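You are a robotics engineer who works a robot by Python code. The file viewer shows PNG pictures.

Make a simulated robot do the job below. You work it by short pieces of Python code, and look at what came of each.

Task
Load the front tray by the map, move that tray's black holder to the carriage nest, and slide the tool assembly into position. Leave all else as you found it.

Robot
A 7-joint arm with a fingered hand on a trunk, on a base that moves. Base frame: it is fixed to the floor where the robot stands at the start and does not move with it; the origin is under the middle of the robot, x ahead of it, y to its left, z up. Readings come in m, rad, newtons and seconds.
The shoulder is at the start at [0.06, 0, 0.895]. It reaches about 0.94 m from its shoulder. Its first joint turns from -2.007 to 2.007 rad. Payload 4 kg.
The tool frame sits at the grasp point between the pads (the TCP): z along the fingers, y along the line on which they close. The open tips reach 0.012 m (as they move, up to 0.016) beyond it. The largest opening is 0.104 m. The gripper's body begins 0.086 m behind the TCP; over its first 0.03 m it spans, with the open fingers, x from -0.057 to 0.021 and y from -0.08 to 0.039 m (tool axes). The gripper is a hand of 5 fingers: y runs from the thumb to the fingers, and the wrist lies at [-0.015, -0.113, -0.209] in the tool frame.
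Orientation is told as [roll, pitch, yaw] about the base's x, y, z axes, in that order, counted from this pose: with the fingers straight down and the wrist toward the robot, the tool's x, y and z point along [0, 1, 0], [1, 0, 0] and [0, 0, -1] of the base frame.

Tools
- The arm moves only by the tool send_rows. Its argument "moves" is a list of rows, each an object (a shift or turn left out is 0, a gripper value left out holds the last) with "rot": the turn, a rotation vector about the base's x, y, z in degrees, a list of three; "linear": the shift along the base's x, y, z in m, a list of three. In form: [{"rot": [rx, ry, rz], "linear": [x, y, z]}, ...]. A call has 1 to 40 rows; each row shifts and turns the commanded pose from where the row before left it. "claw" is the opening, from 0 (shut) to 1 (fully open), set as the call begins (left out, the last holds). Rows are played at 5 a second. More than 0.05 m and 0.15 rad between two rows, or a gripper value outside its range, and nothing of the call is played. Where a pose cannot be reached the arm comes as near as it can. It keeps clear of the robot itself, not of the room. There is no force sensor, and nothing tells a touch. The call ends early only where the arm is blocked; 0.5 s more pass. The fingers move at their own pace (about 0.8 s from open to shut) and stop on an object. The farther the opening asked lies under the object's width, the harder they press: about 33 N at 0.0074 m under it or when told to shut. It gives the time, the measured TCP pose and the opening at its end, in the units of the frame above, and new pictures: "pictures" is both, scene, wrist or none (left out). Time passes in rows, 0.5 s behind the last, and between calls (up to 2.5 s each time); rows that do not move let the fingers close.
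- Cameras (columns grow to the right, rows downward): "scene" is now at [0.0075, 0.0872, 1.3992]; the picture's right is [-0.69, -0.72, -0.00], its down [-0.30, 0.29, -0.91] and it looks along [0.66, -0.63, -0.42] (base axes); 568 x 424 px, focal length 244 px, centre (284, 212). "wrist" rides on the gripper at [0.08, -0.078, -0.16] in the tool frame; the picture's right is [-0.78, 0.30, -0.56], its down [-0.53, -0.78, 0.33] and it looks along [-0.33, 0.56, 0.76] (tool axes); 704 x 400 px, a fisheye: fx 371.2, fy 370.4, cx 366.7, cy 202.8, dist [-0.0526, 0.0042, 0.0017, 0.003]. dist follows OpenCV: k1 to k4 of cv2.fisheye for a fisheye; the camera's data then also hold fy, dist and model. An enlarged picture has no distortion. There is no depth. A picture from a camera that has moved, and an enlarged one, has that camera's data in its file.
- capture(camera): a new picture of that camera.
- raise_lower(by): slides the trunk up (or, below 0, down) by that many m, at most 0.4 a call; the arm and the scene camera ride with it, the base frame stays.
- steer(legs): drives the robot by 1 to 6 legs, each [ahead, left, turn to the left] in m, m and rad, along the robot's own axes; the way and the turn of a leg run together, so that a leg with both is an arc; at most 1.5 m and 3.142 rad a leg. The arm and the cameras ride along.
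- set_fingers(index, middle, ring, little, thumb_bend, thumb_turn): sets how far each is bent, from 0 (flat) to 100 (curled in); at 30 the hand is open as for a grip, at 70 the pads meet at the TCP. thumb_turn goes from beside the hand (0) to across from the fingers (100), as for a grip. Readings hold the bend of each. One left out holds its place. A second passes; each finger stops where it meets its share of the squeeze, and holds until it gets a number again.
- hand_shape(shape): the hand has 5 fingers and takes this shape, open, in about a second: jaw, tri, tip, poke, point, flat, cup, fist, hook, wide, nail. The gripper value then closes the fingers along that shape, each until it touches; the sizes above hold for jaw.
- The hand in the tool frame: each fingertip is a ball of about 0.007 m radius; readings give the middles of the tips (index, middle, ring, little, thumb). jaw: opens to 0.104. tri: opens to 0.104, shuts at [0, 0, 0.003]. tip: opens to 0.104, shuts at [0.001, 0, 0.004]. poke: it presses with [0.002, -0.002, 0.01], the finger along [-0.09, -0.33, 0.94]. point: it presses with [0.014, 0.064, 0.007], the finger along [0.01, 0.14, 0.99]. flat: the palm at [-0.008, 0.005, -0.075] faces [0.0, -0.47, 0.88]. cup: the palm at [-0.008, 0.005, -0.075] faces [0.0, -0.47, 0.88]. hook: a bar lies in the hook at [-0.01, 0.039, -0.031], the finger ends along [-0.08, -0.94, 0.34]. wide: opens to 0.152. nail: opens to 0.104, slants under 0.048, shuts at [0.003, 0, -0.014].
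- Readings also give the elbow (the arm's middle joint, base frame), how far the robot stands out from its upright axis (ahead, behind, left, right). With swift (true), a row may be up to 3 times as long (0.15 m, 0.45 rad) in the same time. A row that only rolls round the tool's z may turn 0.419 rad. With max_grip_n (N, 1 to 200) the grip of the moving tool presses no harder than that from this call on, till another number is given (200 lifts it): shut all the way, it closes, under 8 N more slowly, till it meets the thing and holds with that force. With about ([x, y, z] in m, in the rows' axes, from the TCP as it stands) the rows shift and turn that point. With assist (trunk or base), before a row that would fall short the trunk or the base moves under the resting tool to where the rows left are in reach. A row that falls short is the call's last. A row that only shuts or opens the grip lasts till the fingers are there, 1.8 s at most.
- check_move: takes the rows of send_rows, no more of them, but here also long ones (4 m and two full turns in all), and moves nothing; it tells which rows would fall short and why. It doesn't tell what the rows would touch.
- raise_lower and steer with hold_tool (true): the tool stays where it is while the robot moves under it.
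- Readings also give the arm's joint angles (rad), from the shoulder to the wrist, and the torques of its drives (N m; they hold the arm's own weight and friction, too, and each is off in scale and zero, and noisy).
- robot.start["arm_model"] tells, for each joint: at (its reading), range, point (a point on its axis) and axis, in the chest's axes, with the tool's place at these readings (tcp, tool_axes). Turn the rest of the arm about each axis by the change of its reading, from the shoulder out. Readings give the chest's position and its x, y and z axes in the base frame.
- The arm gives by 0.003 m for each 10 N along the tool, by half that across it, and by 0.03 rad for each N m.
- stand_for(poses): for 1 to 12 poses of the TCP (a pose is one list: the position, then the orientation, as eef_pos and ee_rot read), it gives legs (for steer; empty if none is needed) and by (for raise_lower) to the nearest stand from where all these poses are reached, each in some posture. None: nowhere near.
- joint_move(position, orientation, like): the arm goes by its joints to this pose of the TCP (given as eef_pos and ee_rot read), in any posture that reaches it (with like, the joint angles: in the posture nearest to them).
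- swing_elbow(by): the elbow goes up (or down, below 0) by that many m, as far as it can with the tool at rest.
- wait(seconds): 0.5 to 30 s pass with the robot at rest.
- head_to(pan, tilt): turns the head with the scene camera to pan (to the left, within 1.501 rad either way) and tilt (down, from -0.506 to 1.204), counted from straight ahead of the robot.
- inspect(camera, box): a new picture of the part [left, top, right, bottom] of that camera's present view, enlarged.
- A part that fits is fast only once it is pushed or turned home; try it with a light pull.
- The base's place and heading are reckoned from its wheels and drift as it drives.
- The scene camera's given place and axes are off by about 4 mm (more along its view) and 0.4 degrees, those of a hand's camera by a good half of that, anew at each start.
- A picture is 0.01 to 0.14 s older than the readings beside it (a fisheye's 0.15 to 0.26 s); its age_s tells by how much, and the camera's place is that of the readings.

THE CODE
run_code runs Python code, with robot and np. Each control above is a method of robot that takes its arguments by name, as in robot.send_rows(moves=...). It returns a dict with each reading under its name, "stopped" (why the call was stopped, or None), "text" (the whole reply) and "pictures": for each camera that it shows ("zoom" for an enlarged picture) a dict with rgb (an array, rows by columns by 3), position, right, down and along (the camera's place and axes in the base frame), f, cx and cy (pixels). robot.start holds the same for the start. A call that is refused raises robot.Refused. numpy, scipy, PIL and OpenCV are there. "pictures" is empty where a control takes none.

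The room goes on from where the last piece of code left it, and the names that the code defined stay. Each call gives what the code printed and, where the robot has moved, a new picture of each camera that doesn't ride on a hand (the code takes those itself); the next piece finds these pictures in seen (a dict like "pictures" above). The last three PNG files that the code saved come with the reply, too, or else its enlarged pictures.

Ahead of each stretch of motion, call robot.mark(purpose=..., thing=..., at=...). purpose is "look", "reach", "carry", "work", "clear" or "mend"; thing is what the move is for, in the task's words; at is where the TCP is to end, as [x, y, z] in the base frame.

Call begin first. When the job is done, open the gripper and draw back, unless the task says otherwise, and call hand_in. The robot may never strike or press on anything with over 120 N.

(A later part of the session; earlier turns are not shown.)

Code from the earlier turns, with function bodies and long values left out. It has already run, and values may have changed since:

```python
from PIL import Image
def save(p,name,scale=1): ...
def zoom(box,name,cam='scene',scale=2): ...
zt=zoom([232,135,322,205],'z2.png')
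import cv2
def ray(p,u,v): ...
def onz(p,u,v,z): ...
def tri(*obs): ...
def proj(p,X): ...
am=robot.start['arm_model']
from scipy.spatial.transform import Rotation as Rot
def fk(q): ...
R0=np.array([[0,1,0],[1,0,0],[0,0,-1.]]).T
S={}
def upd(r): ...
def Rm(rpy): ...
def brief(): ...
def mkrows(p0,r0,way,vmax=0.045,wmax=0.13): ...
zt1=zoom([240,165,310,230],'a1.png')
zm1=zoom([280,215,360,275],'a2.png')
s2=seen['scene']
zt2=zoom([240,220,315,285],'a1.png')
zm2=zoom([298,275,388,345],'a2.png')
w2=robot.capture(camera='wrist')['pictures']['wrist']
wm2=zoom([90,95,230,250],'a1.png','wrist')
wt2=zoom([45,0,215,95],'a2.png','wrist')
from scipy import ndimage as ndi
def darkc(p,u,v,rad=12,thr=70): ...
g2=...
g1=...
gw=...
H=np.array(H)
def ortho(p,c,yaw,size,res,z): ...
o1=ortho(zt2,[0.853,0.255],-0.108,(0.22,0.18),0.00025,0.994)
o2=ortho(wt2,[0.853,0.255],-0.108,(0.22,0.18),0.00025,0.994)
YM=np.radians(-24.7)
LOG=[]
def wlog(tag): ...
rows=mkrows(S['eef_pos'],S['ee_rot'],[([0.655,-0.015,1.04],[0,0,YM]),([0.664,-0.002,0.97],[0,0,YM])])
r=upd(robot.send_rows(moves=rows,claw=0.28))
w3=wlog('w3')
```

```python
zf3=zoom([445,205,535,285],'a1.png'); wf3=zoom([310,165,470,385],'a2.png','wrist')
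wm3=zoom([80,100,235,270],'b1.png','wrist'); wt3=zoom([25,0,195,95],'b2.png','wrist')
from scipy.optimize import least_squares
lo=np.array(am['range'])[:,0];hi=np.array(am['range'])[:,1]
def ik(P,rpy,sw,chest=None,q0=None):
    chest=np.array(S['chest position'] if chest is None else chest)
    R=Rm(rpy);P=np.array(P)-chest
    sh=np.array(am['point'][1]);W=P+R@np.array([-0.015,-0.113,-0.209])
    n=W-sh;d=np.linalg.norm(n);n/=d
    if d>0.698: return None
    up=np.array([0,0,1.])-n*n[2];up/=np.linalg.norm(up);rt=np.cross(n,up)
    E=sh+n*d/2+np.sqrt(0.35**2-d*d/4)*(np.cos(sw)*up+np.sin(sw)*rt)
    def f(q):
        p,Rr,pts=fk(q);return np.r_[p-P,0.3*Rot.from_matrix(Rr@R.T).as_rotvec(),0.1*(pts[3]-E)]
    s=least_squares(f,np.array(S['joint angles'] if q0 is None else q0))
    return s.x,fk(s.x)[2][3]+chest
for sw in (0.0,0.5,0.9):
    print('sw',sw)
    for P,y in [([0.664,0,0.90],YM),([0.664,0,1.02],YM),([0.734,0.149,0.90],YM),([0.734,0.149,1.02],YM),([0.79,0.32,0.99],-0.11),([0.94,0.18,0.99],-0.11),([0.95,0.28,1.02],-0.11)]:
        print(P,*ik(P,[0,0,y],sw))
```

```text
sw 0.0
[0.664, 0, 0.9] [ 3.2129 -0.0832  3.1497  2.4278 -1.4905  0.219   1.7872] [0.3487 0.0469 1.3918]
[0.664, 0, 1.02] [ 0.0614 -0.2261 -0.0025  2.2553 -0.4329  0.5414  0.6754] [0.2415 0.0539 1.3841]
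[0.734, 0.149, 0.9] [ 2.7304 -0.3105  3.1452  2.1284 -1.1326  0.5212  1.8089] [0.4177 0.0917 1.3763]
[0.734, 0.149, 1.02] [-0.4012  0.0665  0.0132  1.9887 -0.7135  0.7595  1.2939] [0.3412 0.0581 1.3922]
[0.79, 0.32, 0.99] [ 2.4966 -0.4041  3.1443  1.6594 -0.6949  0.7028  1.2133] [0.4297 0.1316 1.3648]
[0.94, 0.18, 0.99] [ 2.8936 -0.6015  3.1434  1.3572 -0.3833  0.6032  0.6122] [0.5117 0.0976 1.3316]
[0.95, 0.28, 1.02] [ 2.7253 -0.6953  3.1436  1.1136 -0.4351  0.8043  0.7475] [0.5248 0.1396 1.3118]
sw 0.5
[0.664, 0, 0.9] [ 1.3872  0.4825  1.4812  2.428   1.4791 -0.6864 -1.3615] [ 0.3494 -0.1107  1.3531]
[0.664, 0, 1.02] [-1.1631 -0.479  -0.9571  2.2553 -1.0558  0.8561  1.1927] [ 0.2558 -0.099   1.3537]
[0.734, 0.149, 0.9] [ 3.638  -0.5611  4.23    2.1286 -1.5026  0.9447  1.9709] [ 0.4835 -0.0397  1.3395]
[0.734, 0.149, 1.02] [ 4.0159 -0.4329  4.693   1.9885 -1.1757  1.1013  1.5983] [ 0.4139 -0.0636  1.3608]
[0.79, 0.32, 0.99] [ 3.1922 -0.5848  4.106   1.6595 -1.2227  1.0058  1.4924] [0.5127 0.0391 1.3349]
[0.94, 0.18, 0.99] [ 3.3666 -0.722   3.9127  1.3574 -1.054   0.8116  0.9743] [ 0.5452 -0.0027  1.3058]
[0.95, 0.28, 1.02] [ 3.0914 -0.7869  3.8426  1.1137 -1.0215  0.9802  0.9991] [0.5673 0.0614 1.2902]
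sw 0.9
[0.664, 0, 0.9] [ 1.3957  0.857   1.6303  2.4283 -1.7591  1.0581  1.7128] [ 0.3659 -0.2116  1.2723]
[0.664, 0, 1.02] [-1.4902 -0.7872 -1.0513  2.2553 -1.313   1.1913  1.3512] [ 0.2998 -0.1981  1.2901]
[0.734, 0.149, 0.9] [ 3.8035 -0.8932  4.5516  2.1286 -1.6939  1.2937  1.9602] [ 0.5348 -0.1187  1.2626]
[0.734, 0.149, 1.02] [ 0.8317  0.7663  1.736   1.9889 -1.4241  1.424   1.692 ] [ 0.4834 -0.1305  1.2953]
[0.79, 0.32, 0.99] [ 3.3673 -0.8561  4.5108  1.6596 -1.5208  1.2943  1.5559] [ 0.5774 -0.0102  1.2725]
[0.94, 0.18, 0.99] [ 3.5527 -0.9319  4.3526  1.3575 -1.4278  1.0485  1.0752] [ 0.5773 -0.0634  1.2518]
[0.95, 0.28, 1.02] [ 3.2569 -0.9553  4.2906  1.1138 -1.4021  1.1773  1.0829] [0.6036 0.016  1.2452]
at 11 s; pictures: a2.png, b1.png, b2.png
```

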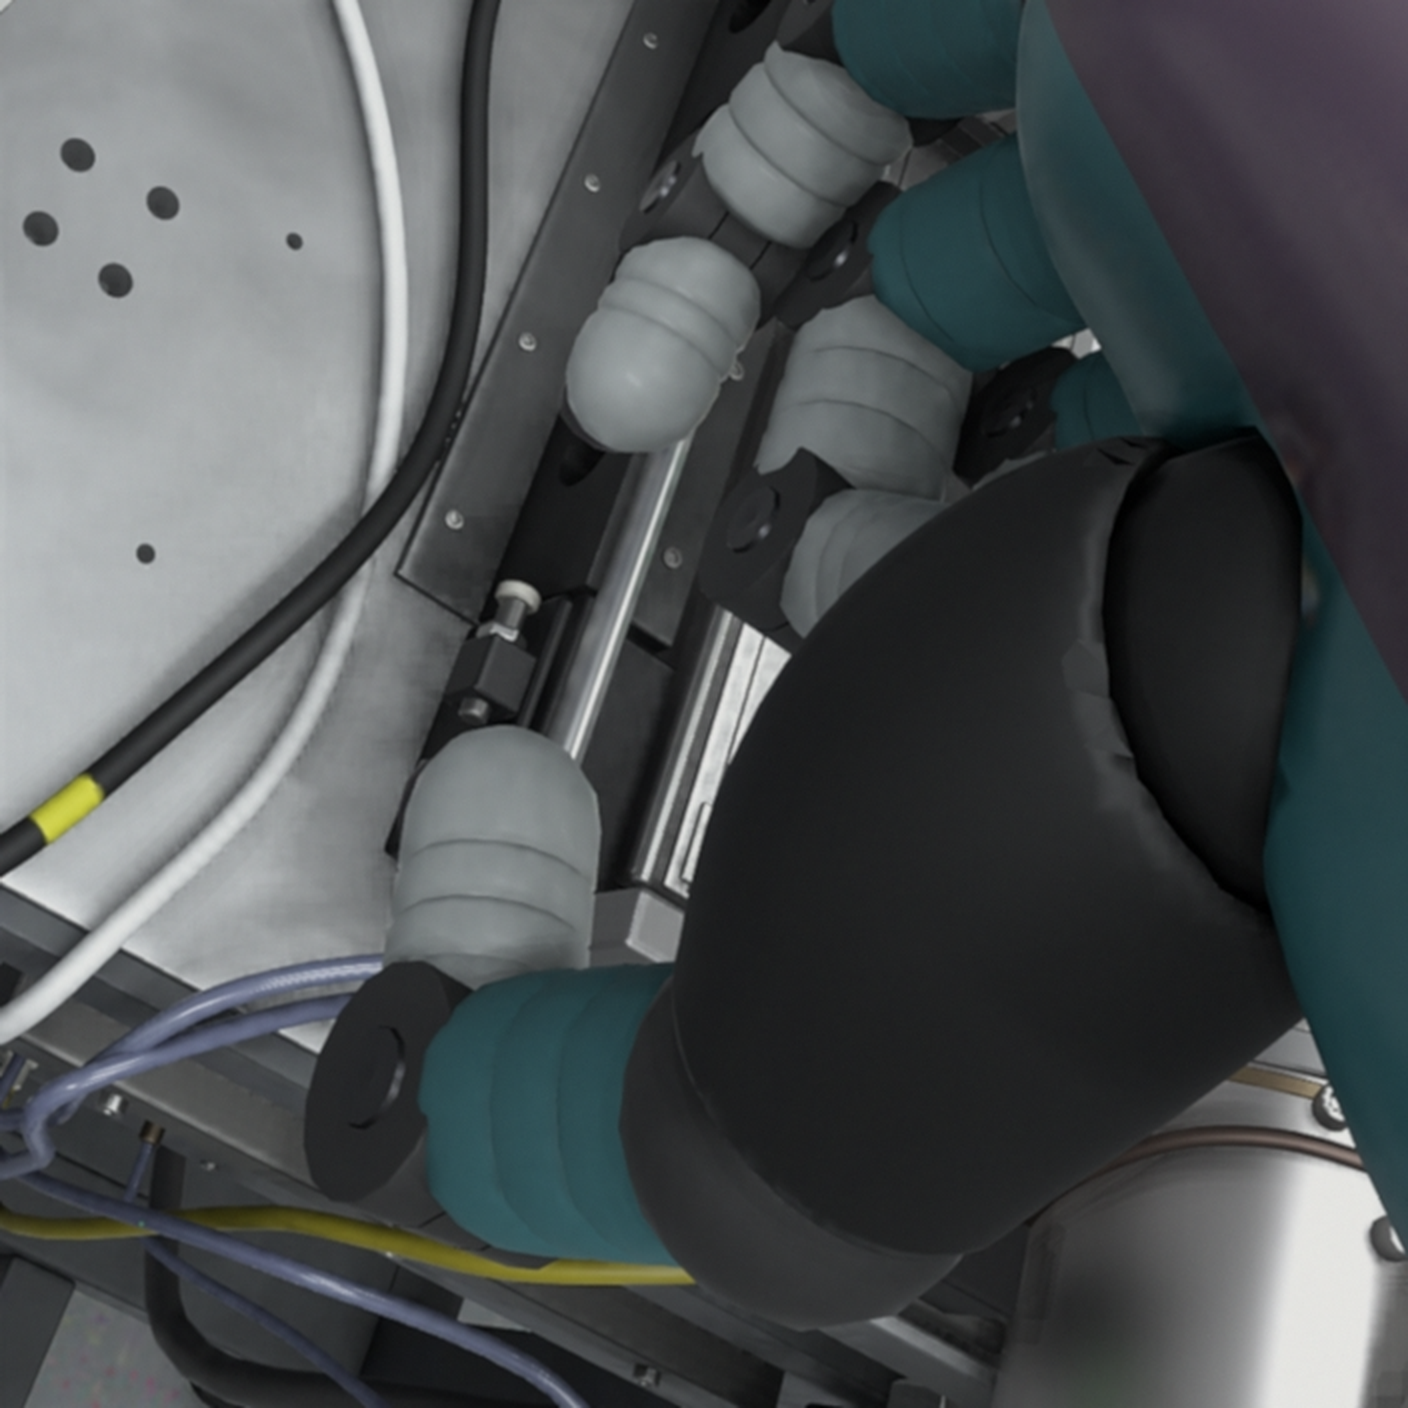

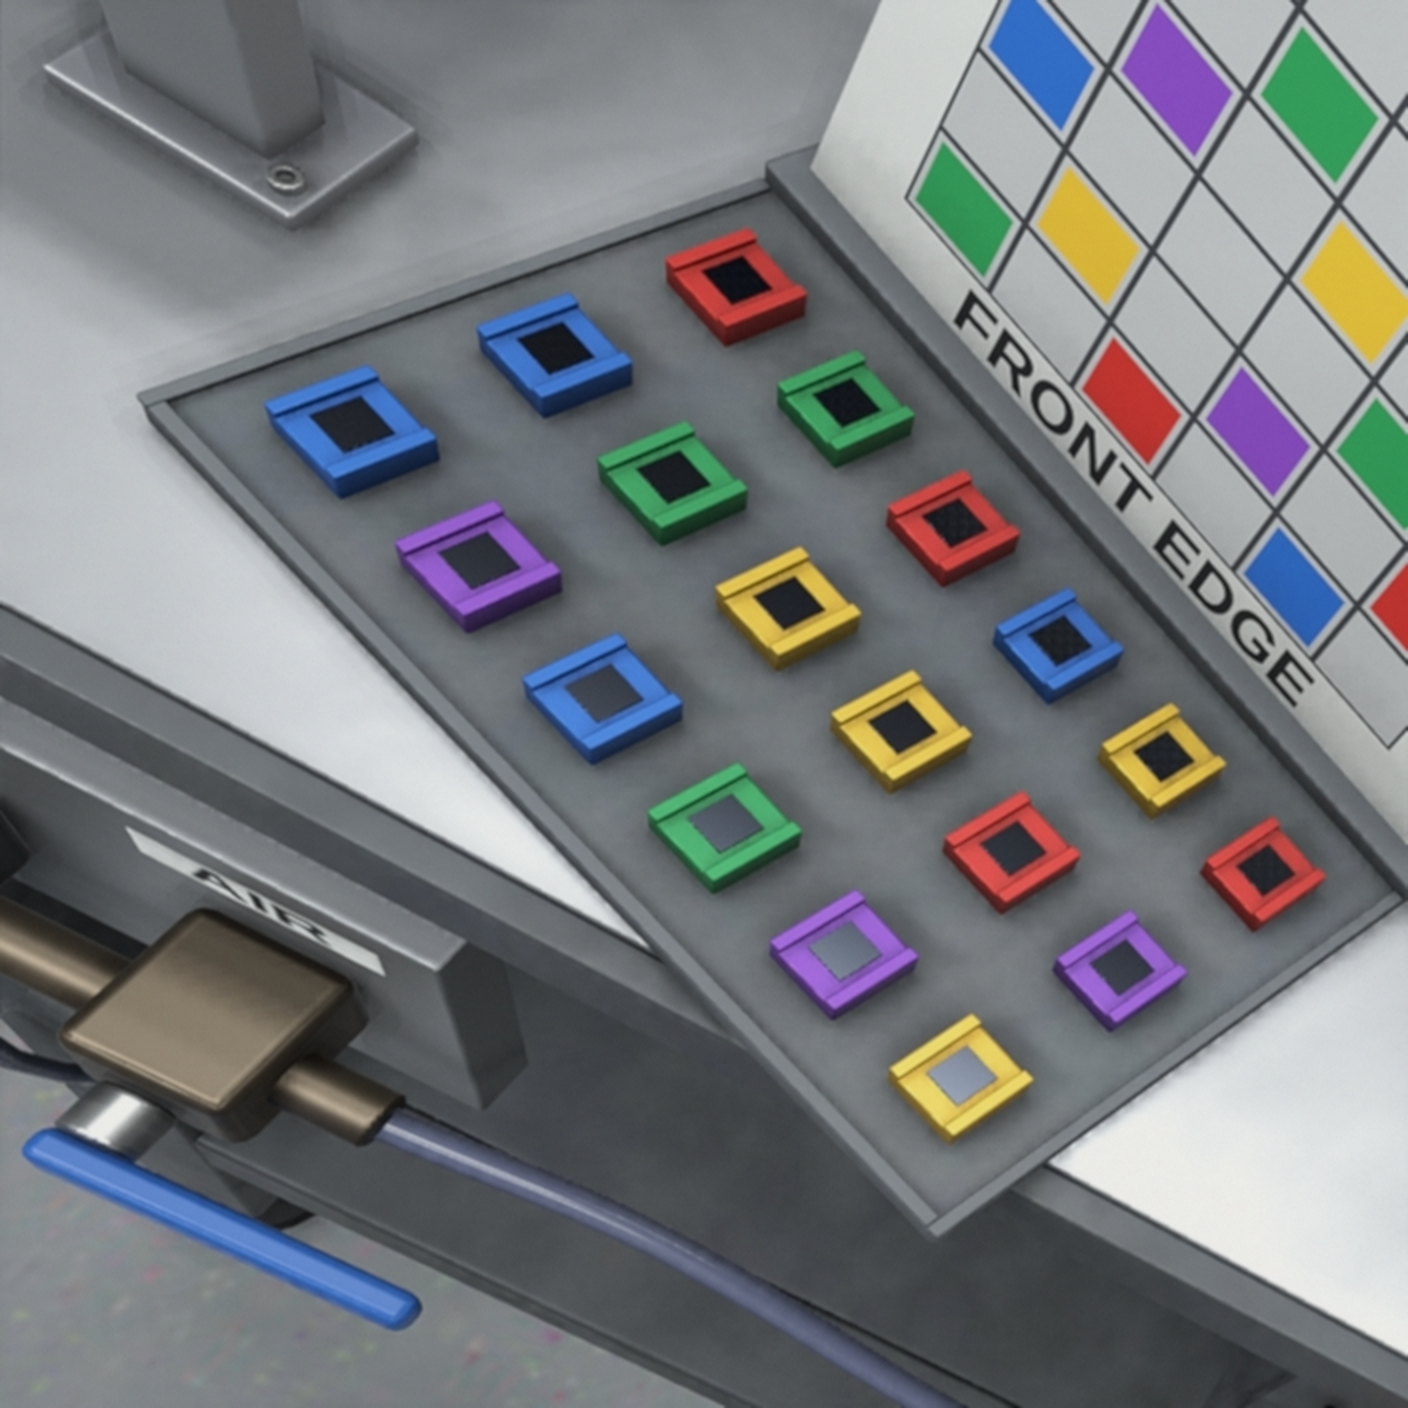

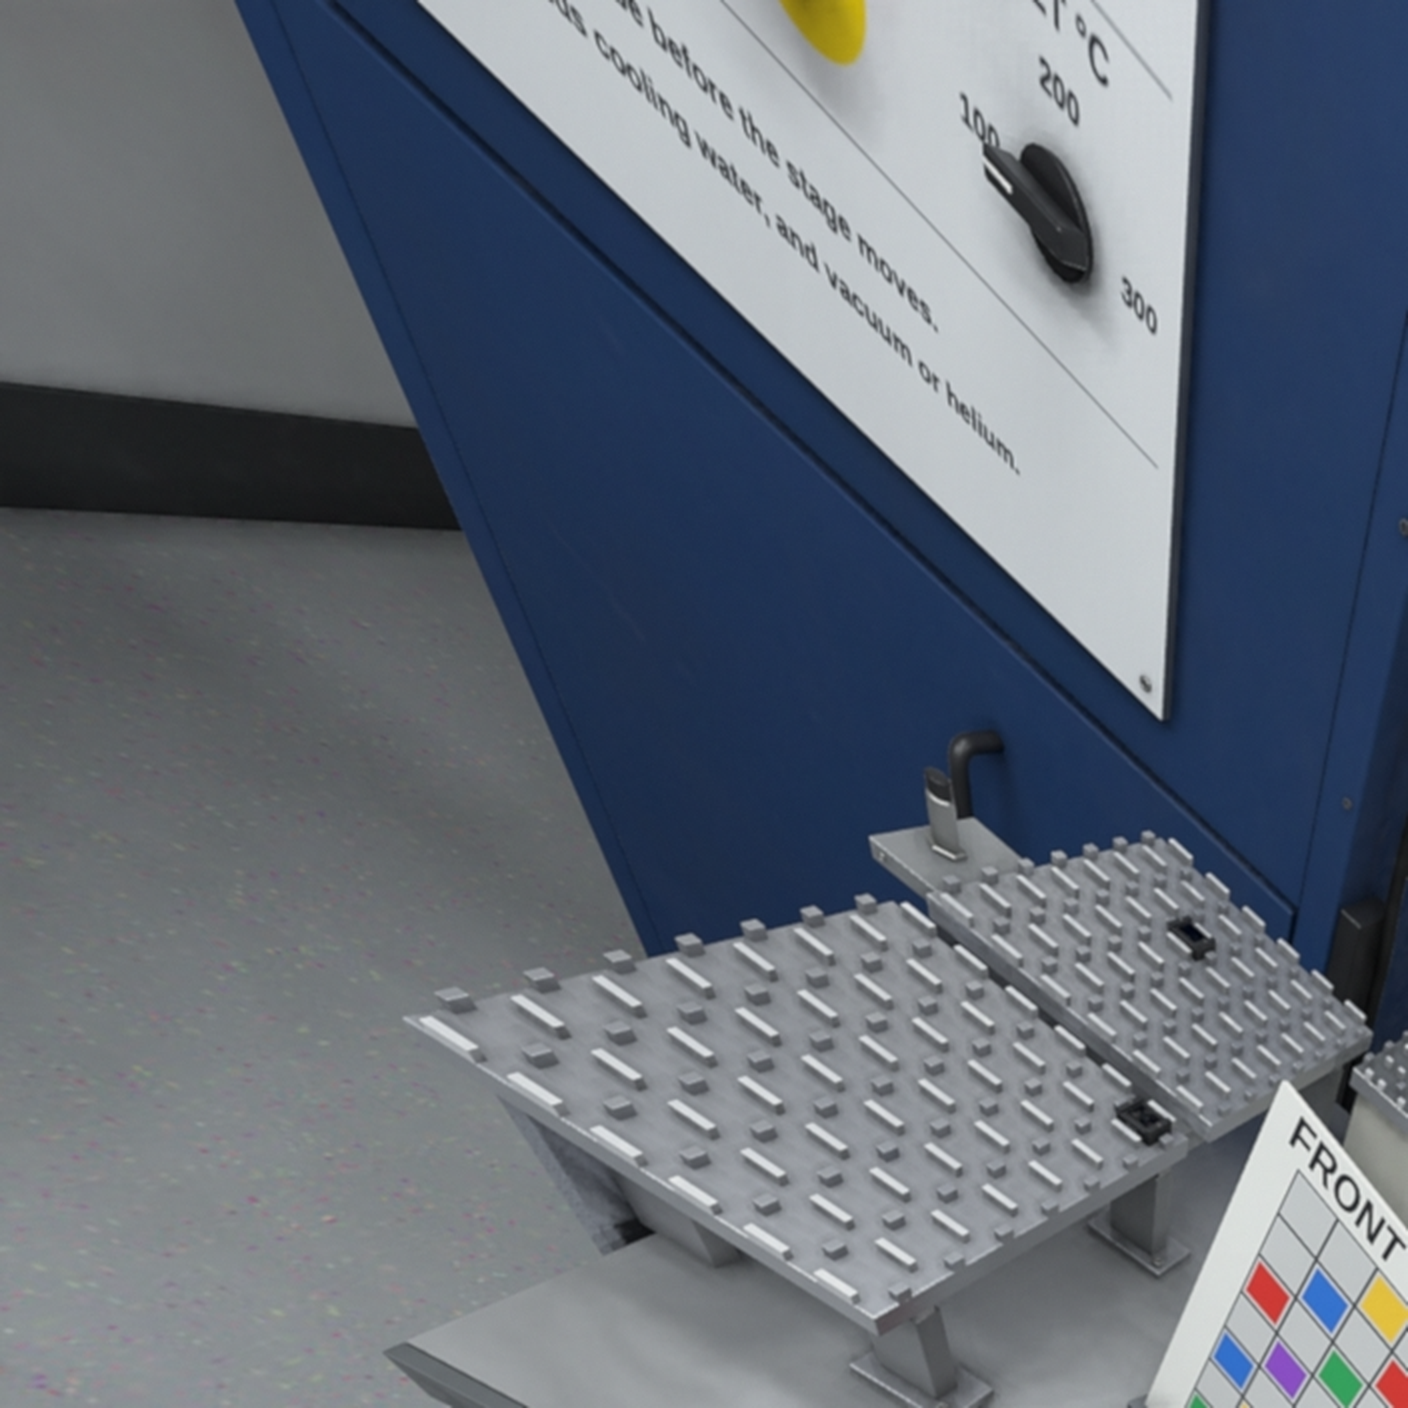

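View /workdir/runs/start0/a1.png

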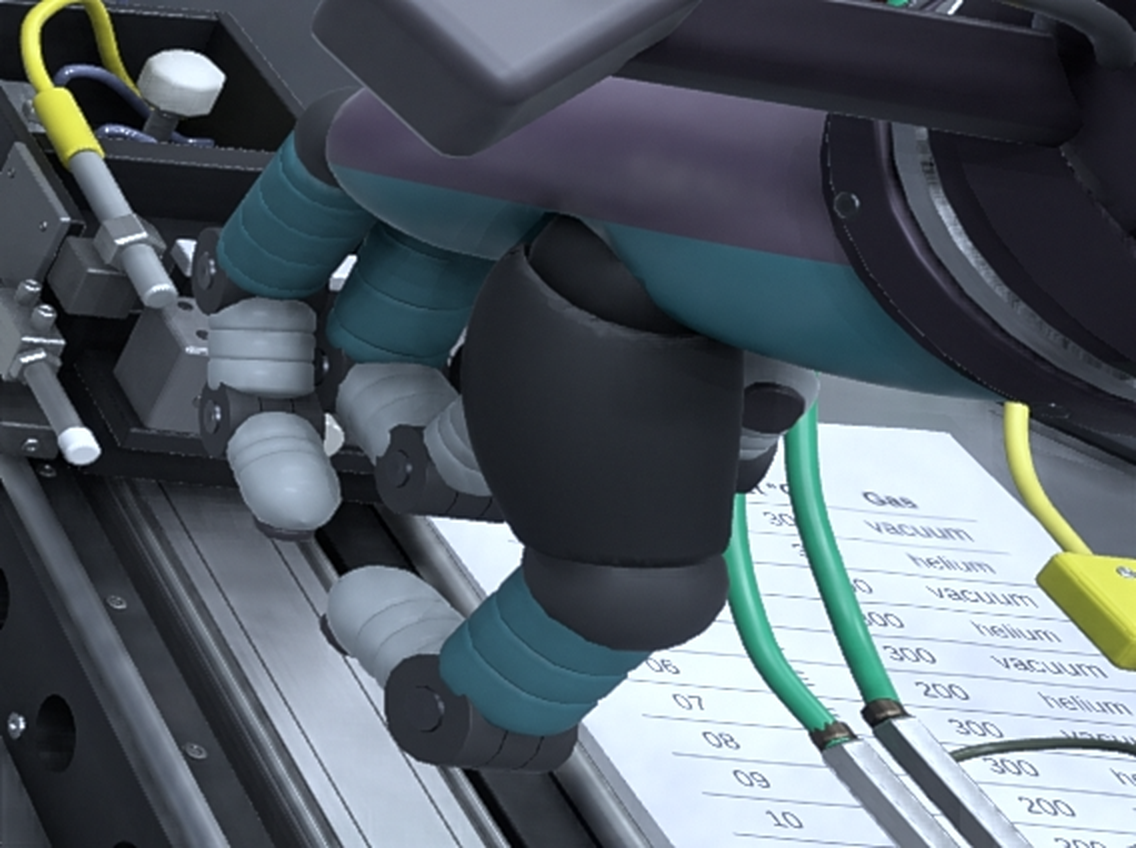

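```python
def T2B(x,st=None):
    st=st or S; return np.array(st['eef_pos'])+np.array(x)@Rm(st['ee_rot']).T
def B2T(X,st=None):
    st=st or S; return (np.array(X)-np.array(st['eef_pos']))@Rm(st['ee_rot'])
for n,a,b in [('iDIP',(211,414),(660,188)),('mDIP',(399,467),(752,519)),('tIP',(425,706),(380,1076)),('iball',(298,492),(632,385)),('tball',(365,605),(505,818)),('mPIP',(322,367),(832,258))]:
    X,e=tri((zf3,a[0]/2,a[1]/2),(wf3,b[0]/2,b[1]/2)); print(n,B2T(X),e)
def draw(p,pts,rads,name,scale=2):
    im=cv2.resize(p['rgb'].astype('uint8'),None,fx=scale,fy=scale,interpolation=cv2.INTER_CUBIC)
    for X,r in zip(pts,rads):
        o=np.array(p['position']);d=X-o;d/=np.linalg.norm(d);a=np.cross(d,[0.3,0.5,0.8]);a/=np.linalg.norm(a);b=np.cross(d,a)
        t=np.linspace(0,2*np.pi,60)[:,None]
        uv=(proj(p,X+r*(np.cos(t)*a+np.sin(t)*b))+0.5)*scale-0.5
        cv2.polylines(im,[np.round(uv*8).astype(np.int32)],True,(255,0,0),1,cv2.LINE_AA,3)
    Image.fromarray(im).save(name)
tp=T2B(np.array(S['fingertips'])[[0,4]])
draw(wf3,tp,[0.007,0.007],'a1.png');draw(zf3,tp,[0.007,0.007],'a2.png')
print(B2T(w3['position']),[Rm(S['ee_rot']).T@w3[k] for k in('right','down','along')])
print(B2T(w2['position'],LOG[0][1]),[Rm(LOG[0][1]['ee_rot']).T@w2[k] for k in('right','down','along')])
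```

```text
iDIP [-0.0024  0.0548  0.0066] [0.0008, 0.0008]
mDIP [-0.0028  0.0071 -0.024 ] [0.003, 0.003]
tIP [ 0.0149 -0.0454 -0.0223] [0.0049, 0.0049]
iball [-0.003   0.0272  0.    ] [0.0009, 0.0009]
tball [ 0.0127 -0.0247 -0.022 ] [0.0058, 0.0058]
mPIP [-0.0107  0.0443 -0.0142] [0.0026, 0.0026]
[ 0.0811 -0.078  -0.1585] [array([-0.7758,  0.2948, -0.5577]), array([-0.5334, -0.7786,  0.3305]), array([-0.3369,  0.5539,  0.7613])]
[ 0.0783 -0.0788 -0.1568] [array([-0.7762,  0.2981, -0.5556]), array([-0.5358, -0.7764,  0.332 ]), array([-0.3324,  0.5553,  0.7623])]
at 11 s; pictures: a1.png, a2.png
```

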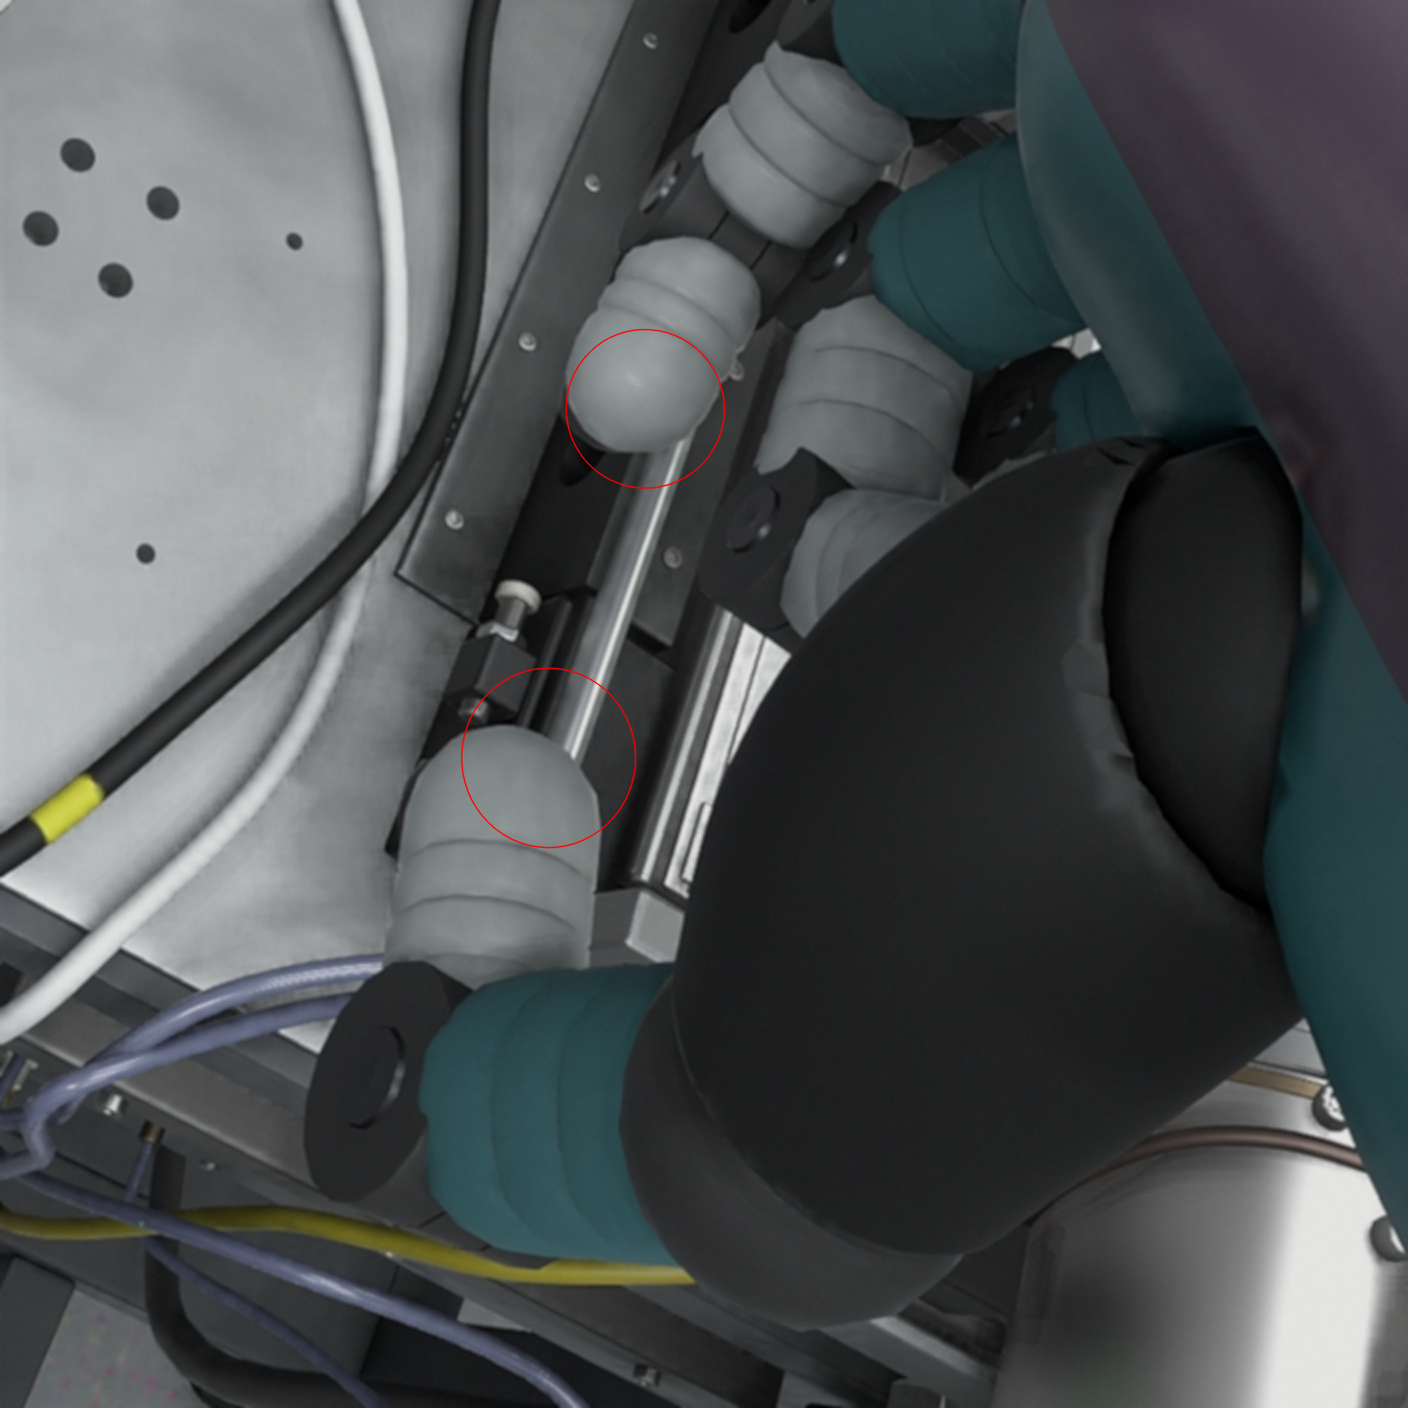

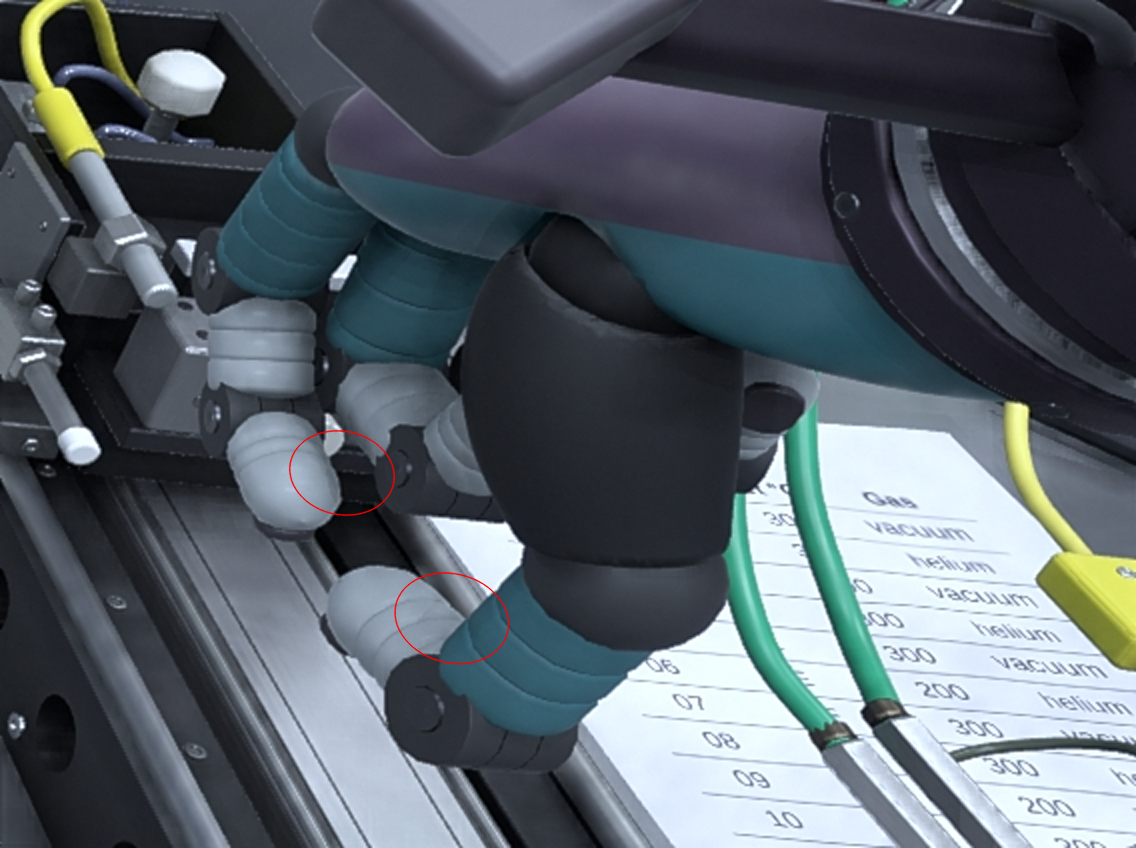

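```python
for i in range(3):
    r=robot.capture(camera='wrist'); print({k:v for k,v in r.items() if k!='pictures'}); p=r['pictures']['wrist']; print(p['position'],p['along'],p['right'])
print(w3['position'],w3['along'],wf3['position'],wf3['along'])
print(zf3['position'],zf3['along'],s2['position'],s2['along'],zt2['position'],zt2['along'])
print(robot.check_move(moves=[{'linear':[0,0,0]}]))
p,R,_=fk(S['joint angles']); print(np.array(S['chest position'])+p@np.array(S['chest axes']),S['eef_pos'])
```

```text
{'stopped': None, 'text': 'taken', 'taken': ''}
[ 0.5399 -0.0203  1.3741] [ 0.52   -0.3848 -0.7625] [ 0.2227 -0.8008  0.5559]
{'stopped': None, 'text': 'taken', 'taken': ''}
[ 0.5399 -0.0203  1.3741] [ 0.52   -0.3848 -0.7625] [ 0.2227 -0.8008  0.5559]
{'stopped': None, 'text': 'taken', 'taken': ''}
[ 0.5399 -0.0203  1.3741] [ 0.52   -0.3848 -0.7625] [ 0.2227 -0.8008  0.5559]
[ 0.5399 -0.0203  1.3741] [ 0.52   -0.3848 -0.7625] [ 0.5399 -0.0203  1.3741] [ 0.52   -0.3848 -0.7625]
[0.2889 0.2066 1.5316] [ 0.8244  0.0391 -0.5647] [0.2889 0.2064 1.5315] [ 0.8243  0.0392 -0.5648] [0.2889 0.2064 1.5315] [ 0.8243  0.0392 -0.5648]
{'stopped': None, 'text': 'every row is in reach\nfingertips at the last pose, as now bent (base frame): [[0.627, -0.108, 1.23], [0.606, -0.118, 1.263], [0.602, -0.133, 1.271], [0.6, -0.144, 1.278], [0.593, -0.105, 1.231]]', 'every row is in reach': '', 'fingertips at the last pose, as now bent (base frame)': [[0.627, -0.108, 1.23], [0.606, -0.118, 1.263], [0.602, -0.133, 1.271], [0.6, -0.144, 1.278], [0.593, -0.105, 1.231]], 'pictures': {}}
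[ 0.6105 -0.1086  1.2139] [0.61, -0.1079, 1.2154]
at 11 s; pictures: scene
```

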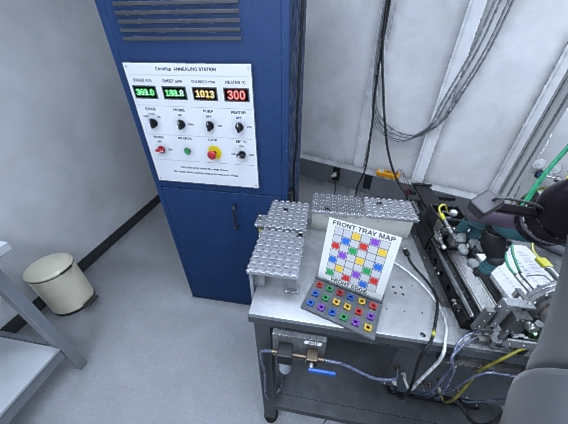

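```python
qn=np.array(S['joint angles'])
for sw in (0.6,0.8):
    q,E=ik([0.662,-0.002,0.975],[0,0,YM],sw,q0=[1.2,0.7,1.5,2.2,-1.5,1.1,1.5]); print(sw,q,E)
    for t in np.linspace(0,1,9):
        p,R,pts=fk(qn+(q-qn)*t); c=np.array(S['chest position'])
        print('  ',p+c,Rot.from_matrix(R@R0.T).as_euler('xyz'),pts[3]+c)
for P,y in [([0.664,0,0.89],YM),([0.734,0.149,0.89],YM),([0.734,0.149,1.02],YM),([0.79,0.32,0.98],-0.11),([0.94,0.18,0.98],-0.11),([0.95,0.28,1.02],-0.11),([0.73,-0.034,0.89],YM+1.57),([0.8,0.117,0.89],YM+1.57),([0.8,0.3,0.99],-0.11+1.57)]:
    print(P,*ik(P,[0,0,y],0.75,q0=[1.2,0.7,1.5,2.2,-1.5,1.1,1.5 if y<0 else 0]))
```

```text
0.6 [ 1.7573  0.5513  1.9652  2.3407 -1.2966  0.8527  1.4005] [ 0.2858 -0.1312  1.3412]
   [ 0.6107 -0.1081  1.2139] [ 0.002   0.0012 -0.0933] [0.2438 0.1245 1.3761]
   [ 0.6131 -0.1069  1.1354] [-0.0172  0.259  -0.2383] [0.2761 0.1045 1.3858]
   [ 0.6055 -0.105   1.0699] [-0.1064  0.4417 -0.3792] [0.3025 0.0775 1.3914]
   [ 0.5965 -0.101   1.0181] [-0.2229  0.5345 -0.5001] [0.3216 0.0451 1.393 ]
   [ 0.5927 -0.0934  0.9789] [-0.3106  0.542  -0.5696] [0.3322 0.0089 1.3905]
   [ 0.5981 -0.0804  0.9524] [-0.3305  0.4802 -0.574 ] [ 0.3339 -0.0288  1.384 ]
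   [ 0.6138 -0.0607  0.9404] [-0.2761  0.363  -0.5316] [ 0.3264 -0.0662  1.3735]
   [ 0.6372 -0.034   0.9468] [-0.1608  0.1996 -0.4749] [ 0.3101 -0.1009  1.3592]
   [ 0.662 -0.002  0.975] [-0.      0.     -0.4311] [ 0.2858 -0.1312  1.3412]
0.8 [ 1.6408  0.7221  1.9494  2.3408 -1.4041  1.0324  1.4501] [ 0.3036 -0.1819  1.3057]
   [ 0.6107 -0.1081  1.2139] [ 0.002   0.0012 -0.0933] [0.2438 0.1245 1.3761]
   [ 0.6103 -0.1037  1.1276] [-0.0044  0.3012 -0.2238] [0.2799 0.0982 1.3872]
   [ 0.5977 -0.0986  1.0581] [-0.0975  0.5229 -0.358 ] [0.3098 0.0645 1.3925]
   [ 0.5837 -0.0925  1.0049] [-0.2371  0.6427 -0.4847] [0.3318 0.0251 1.392 ]
   [ 0.5766 -0.0843  0.9659] [-0.3523  0.659  -0.5613] [ 0.3449 -0.0179  1.3857]
   [ 0.5815 -0.072   0.9398] [-0.3848  0.5884 -0.5616] [ 0.3485 -0.0624  1.3737]
   [ 0.6001 -0.0539  0.9288] [-0.3257  0.4468 -0.5094] [ 0.3424 -0.106   1.3561]
   [ 0.6295 -0.0297  0.9384] [-0.1931  0.2456 -0.4526] [ 0.3271 -0.1465  1.3333]
   [ 0.662 -0.002  0.975] [-0.      0.     -0.4311] [ 0.3036 -0.1819  1.3057]
[0.664, 0, 0.89] [ 1.3647  0.7264  1.5288  2.4359 -1.774   0.9161  1.7843] [ 0.3674 -0.1786  1.3048]
[0.734, 0.149, 0.89] [ 0.6034  0.7789  1.2795  2.135  -1.6532  1.1553  1.9999] [ 0.5223 -0.0906  1.2922]
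[0.734, 0.149, 1.02] [ 0.8576  0.6417  1.6739  1.9889 -1.3372  1.3005  1.6678] [ 0.4569 -0.1095  1.3235]
[0.79, 0.32, 0.98] [ 0.1782  0.7607  1.2245  1.6726 -1.4336  1.1721  1.5651] [0.5574 0.0062 1.2966]
[0.94, 0.18, 0.98] [ 0.3588  0.8576  1.0536  1.3708 -1.3178  0.9423  1.0724] [ 0.5677 -0.044   1.2721]
[0.95, 0.28, 1.02] [ 0.0679  0.8854  0.9929  1.1146 -1.2662  1.1002  1.0628] [0.5902 0.0306 1.2646]
[0.73, -0.034, 0.89] [ 1.2701  0.8562  1.108   1.8322 -0.1375  0.7897 -1.4127] [ 0.3981 -0.2036  1.2725]
[0.8, 0.117, 0.89] [ 0.8316  0.8833  1.0667  1.7388 -0.2487  0.6151 -1.0325] [ 0.5021 -0.151   1.2653]
[0.8, 0.3, 0.99] [ 0.3909  0.8166  1.1052  1.4443 -0.2066  0.8801 -0.9487] [ 0.5557 -0.0483  1.2828]
at 11 s; pictures: none, as the robot has not moved
```

```python
q,E=ik([0.662,-0.002,1.01],[0,0,YM],0.7,q0=[1.2,0.7,1.5,2.2,-1.5,1.1,1.5]); print(q)
r=upd(robot.joint_move(position=[0.662,-0.002,1.01],orientation=[0,0,YM],like=q.tolist())); print(r['text'])
w4=wlog('w4'); save(w4,'a1.png',1.6)
wf4=zoom([310,165,470,385],'a2.png','wrist')
```

```text
[ 1.7872  0.6332  2.0873  2.2793 -1.226   0.9979  1.3109]
time_s: 15.1
eef_pos: [0.6629, -0.003, 1.0097]
ee_rot: [-0.007, 0.002, -0.433]
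finger_gap: 0.0287
shape: nail
bend: [71.0, 93.0, 95.0, 96.0, 50.0, 100.0]
fingertips: [[0.0013, 0.0213, -0.0136], [-0.0091, -0.004, -0.0469], [-0.0245, -0.0069, -0.0552], [-0.0361, -0.0082, -0.0622], [0.0018, -0.0218, -0.015]]
joint angles: [1.789, 0.623, 2.086, 2.276, -1.218, 0.993, 1.302]
joint torques: [-0.33, -5.95, 2.32, -8.5, -1.09, -0.18, -0.04]
elbow: [0.2749, -0.1504, 1.3248]
trunk travel left (down, up): [-0.623, 0.367]
robot x, y, heading: [0.2588, 0.0492, 0.001]
stands out: [0.465, 0.276, 0.276, 0.278]
chest position: [0.2604, 0.0478, 1.0428]
chest axes: [[1.0, -0.0015, -0.0004], [0.0015, 1.0, 0.0], [0.0004, 0.0, 1.0]]
head pan, tilt: [0.049, 0.6]
at 15 s; pictures: scene, a1.png, a2.png
```

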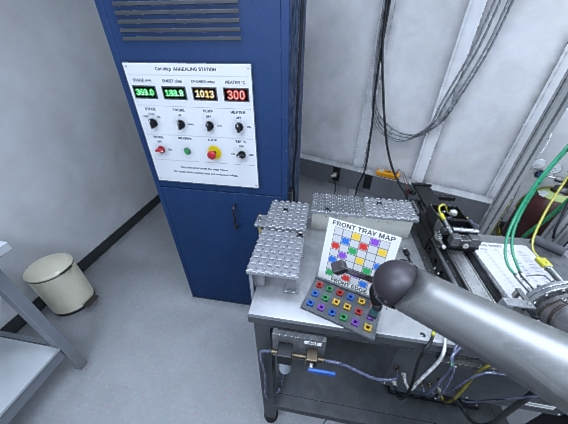

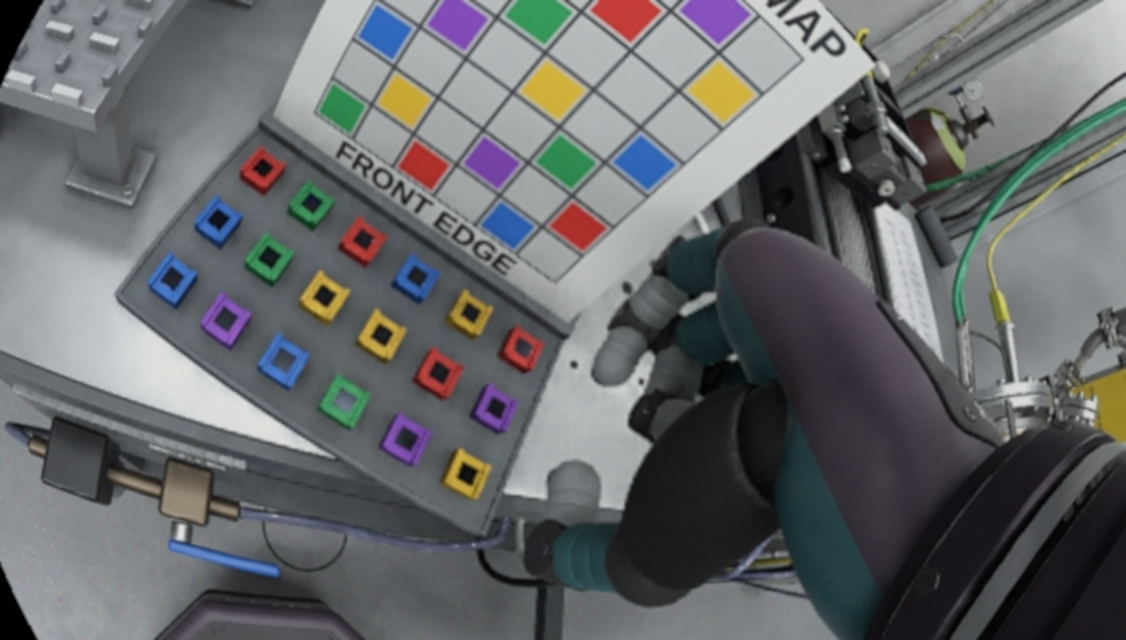

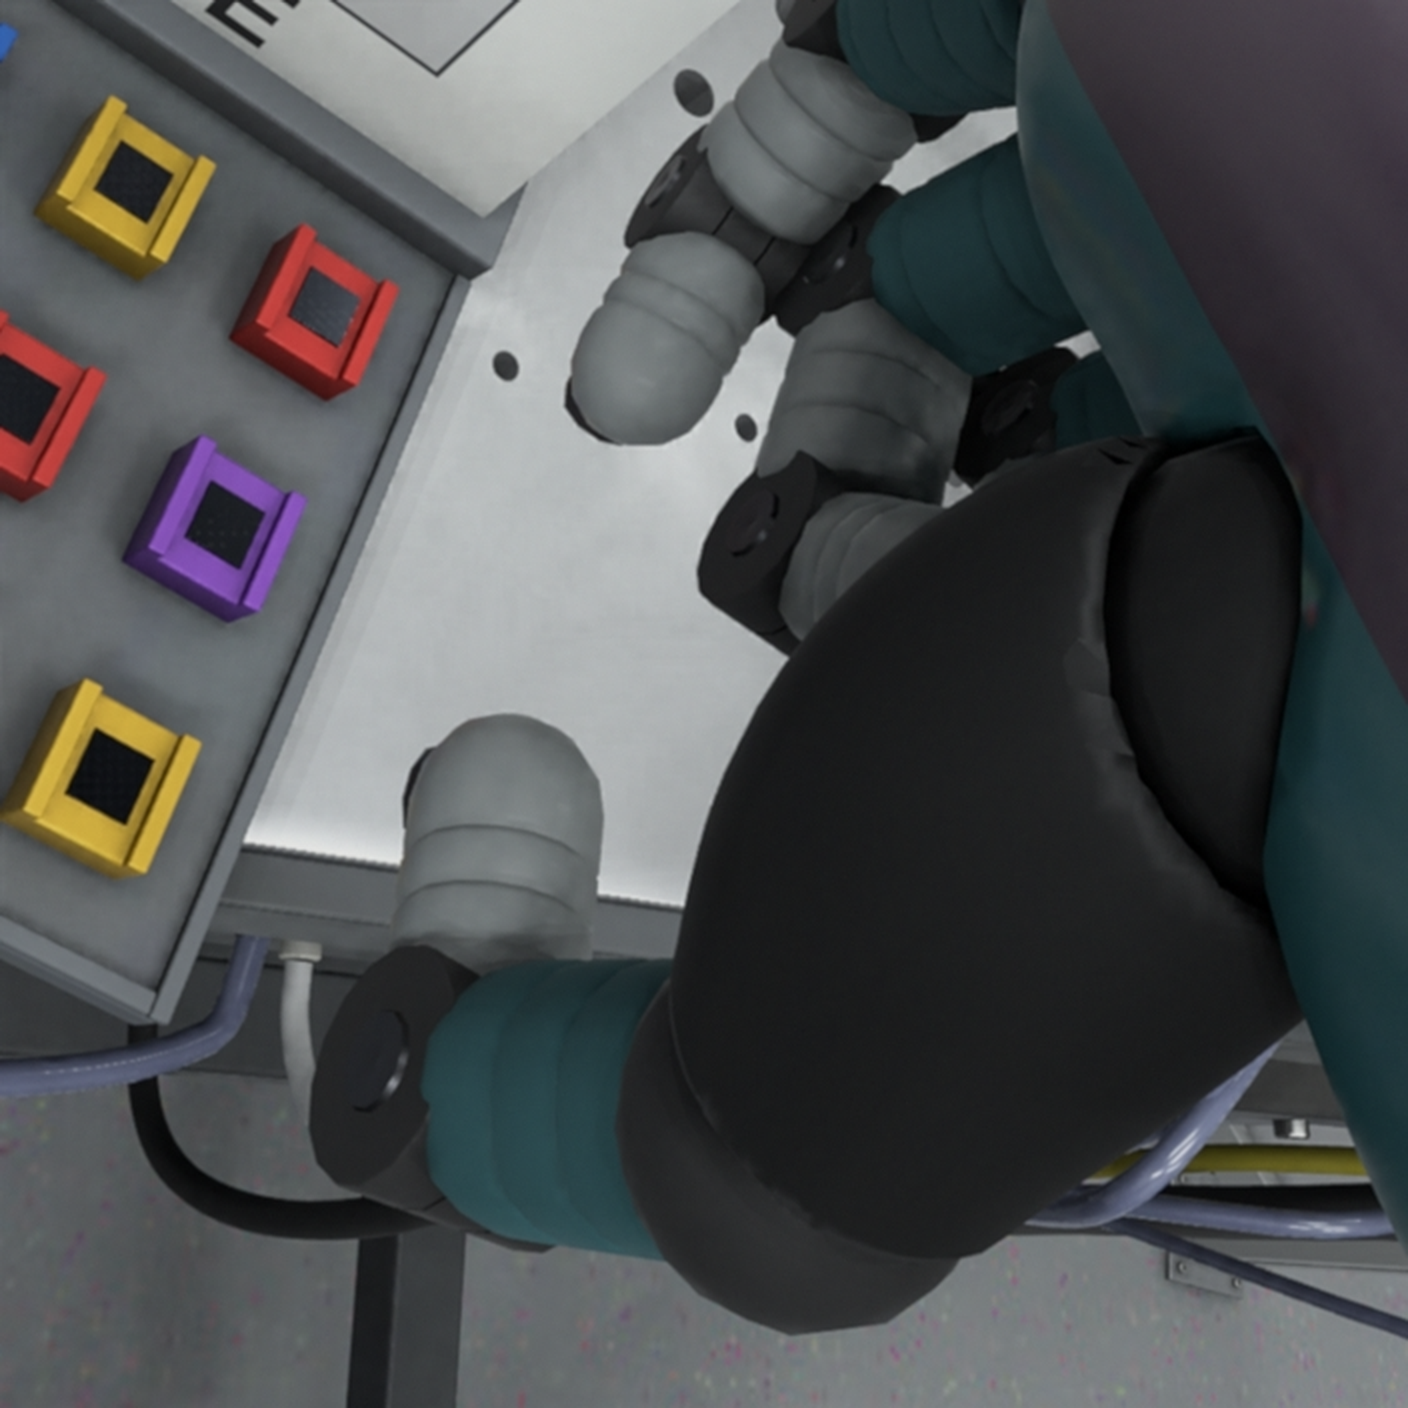

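```python
wm4=zoom([75,80,345,330],'a1.png','wrist'); wt4=zoom([0,0,110,130],'a2.png','wrist')
HUE={'R':0,'Y':23,'G':70,'B':107,'P':137}
COL=list('RGRBYR'+'BGYYRP'+'BPBGPY')
def cmask(p,col,up=2):
    im=cv2.resize(p['rgb'].astype('uint8'),None,fx=up,fy=up,interpolation=cv2.INTER_CUBIC)
    hsv=cv2.cvtColor(im,cv2.COLOR_RGB2HSV).astype(float)
    dh=np.abs((hsv[...,0]-HUE[col]+90)%180-90)
    ch=im.max(2).astype(float)-im.min(2)
    return (dh<14),ch,hsv[...,1]
def contours(p,col,X,up=2):
    ok,ch,sat=cmask(p,col,up)
    uv=(proj(p,X)+0.5)*up-0.5
    m=(ok&(sat>(85 if col=='P' else 100))&(ch>22)).astype('uint8')
    m=cv2.morphologyEx(m,cv2.MORPH_OPEN,np.ones((3,3),'uint8'))
    cs,h=cv2.findContours(m,cv2.RETR_CCOMP,cv2.CHAIN_APPROX_NONE)
    pix=p['f']*up/np.linalg.norm(X-p['position'])
    best=None
    for i,c in enumerate(cs):
        if h[0][i][3]!=-1 or cv2.contourArea(c)<(0.009*pix)**2: continue
        d=np.linalg.norm(c[:,0].mean(0)-uv)
        if d<0.014*pix and(best is None or d<best[0]): best=(d,i)
    if best is None: return None,None
    i=best[1]; outer=cs[i][:,0].astype(float)
    inn=[cs[j] for j in range(len(cs)) if h[0][j][3]==i]
    inner=None
    if inn:
        c=max(inn,key=cv2.contourArea)
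        if cv2.contourArea(c)>(0.004*pix)**2: inner=(c[:,0].astype(float)+0.5)/up-0.5
    return (outer+0.5)/up-0.5,inner
def cen(c):
    M=cv2.moments(c.astype(np.float32)); return np.array([M['m10'],M['m01']])/M['m00']
VW={'wm2':wm2,'wm3':wm3,'wm4':wm4,'zm2':zm2}
CT={k:[contours(p,COL[i],H[i]) for i in range(18)] for k,p in VW.items()}
for i in range(18):
    ob=[(VW[k],*cen(CT[k][i][1])) for k in('wm2','wm3','wm4') if CT[k][i][1] is not None]
    print(i,COL[i],*tri(*ob))
```

```text
0 R [0.7955 0.1131 0.9176] [0.0007, 0.0005, 0.0012]
1 G [0.7819 0.0835 0.917 ] [0.0007, 0.0006, 0.0012]
2 R [0.7683 0.0538 0.9164] [0.0006, 0.0006, 0.0012]
3 B [0.7544 0.024  0.9161] [0.0006, 0.0007, 0.0012]
4 Y [ 0.7404 -0.0058  0.9161] [0.0006, 0.0008, 0.0012]
5 R [ 0.7263 -0.0356  0.9164] [0.0006, 0.0008, 0.0012]
6 B [0.7628 0.129  0.9165] [0.0007, 0.0005, 0.0012]
7 G [0.7491 0.0994 0.9159] [0.0006, 0.0006, 0.0012]
8 Y [0.7352 0.0696 0.9157] [0.0006, 0.0006, 0.0012]
9 Y [0.7212 0.0397 0.9156] [0.0005, 0.0007, 0.0012]
10 R [0.7071 0.0099 0.9157] [0.0006, 0.0007, 0.0012]
11 P [ 0.6931 -0.0199  0.9158] [0.0005, 0.0008, 0.0012]
12 B [0.7303 0.1454 0.9144] [0.0006, 0.0005, 0.0011]
13 P [0.7162 0.1154 0.9144] [0.0006, 0.0005, 0.0011]
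14 B [0.702  0.0854 0.9147] [0.0005, 0.0006, 0.001]
15 G [0.6878 0.0555 0.9153] [0.0005, 0.0006, 0.0011]
16 P [0.6738 0.0256 0.9153] [0.0005, 0.0007, 0.0011]
17 Y [ 0.6597 -0.0042  0.9155] [0.0004, 0.0007, 0.001]
at 15 s; pictures: a1.png, a2.png
```

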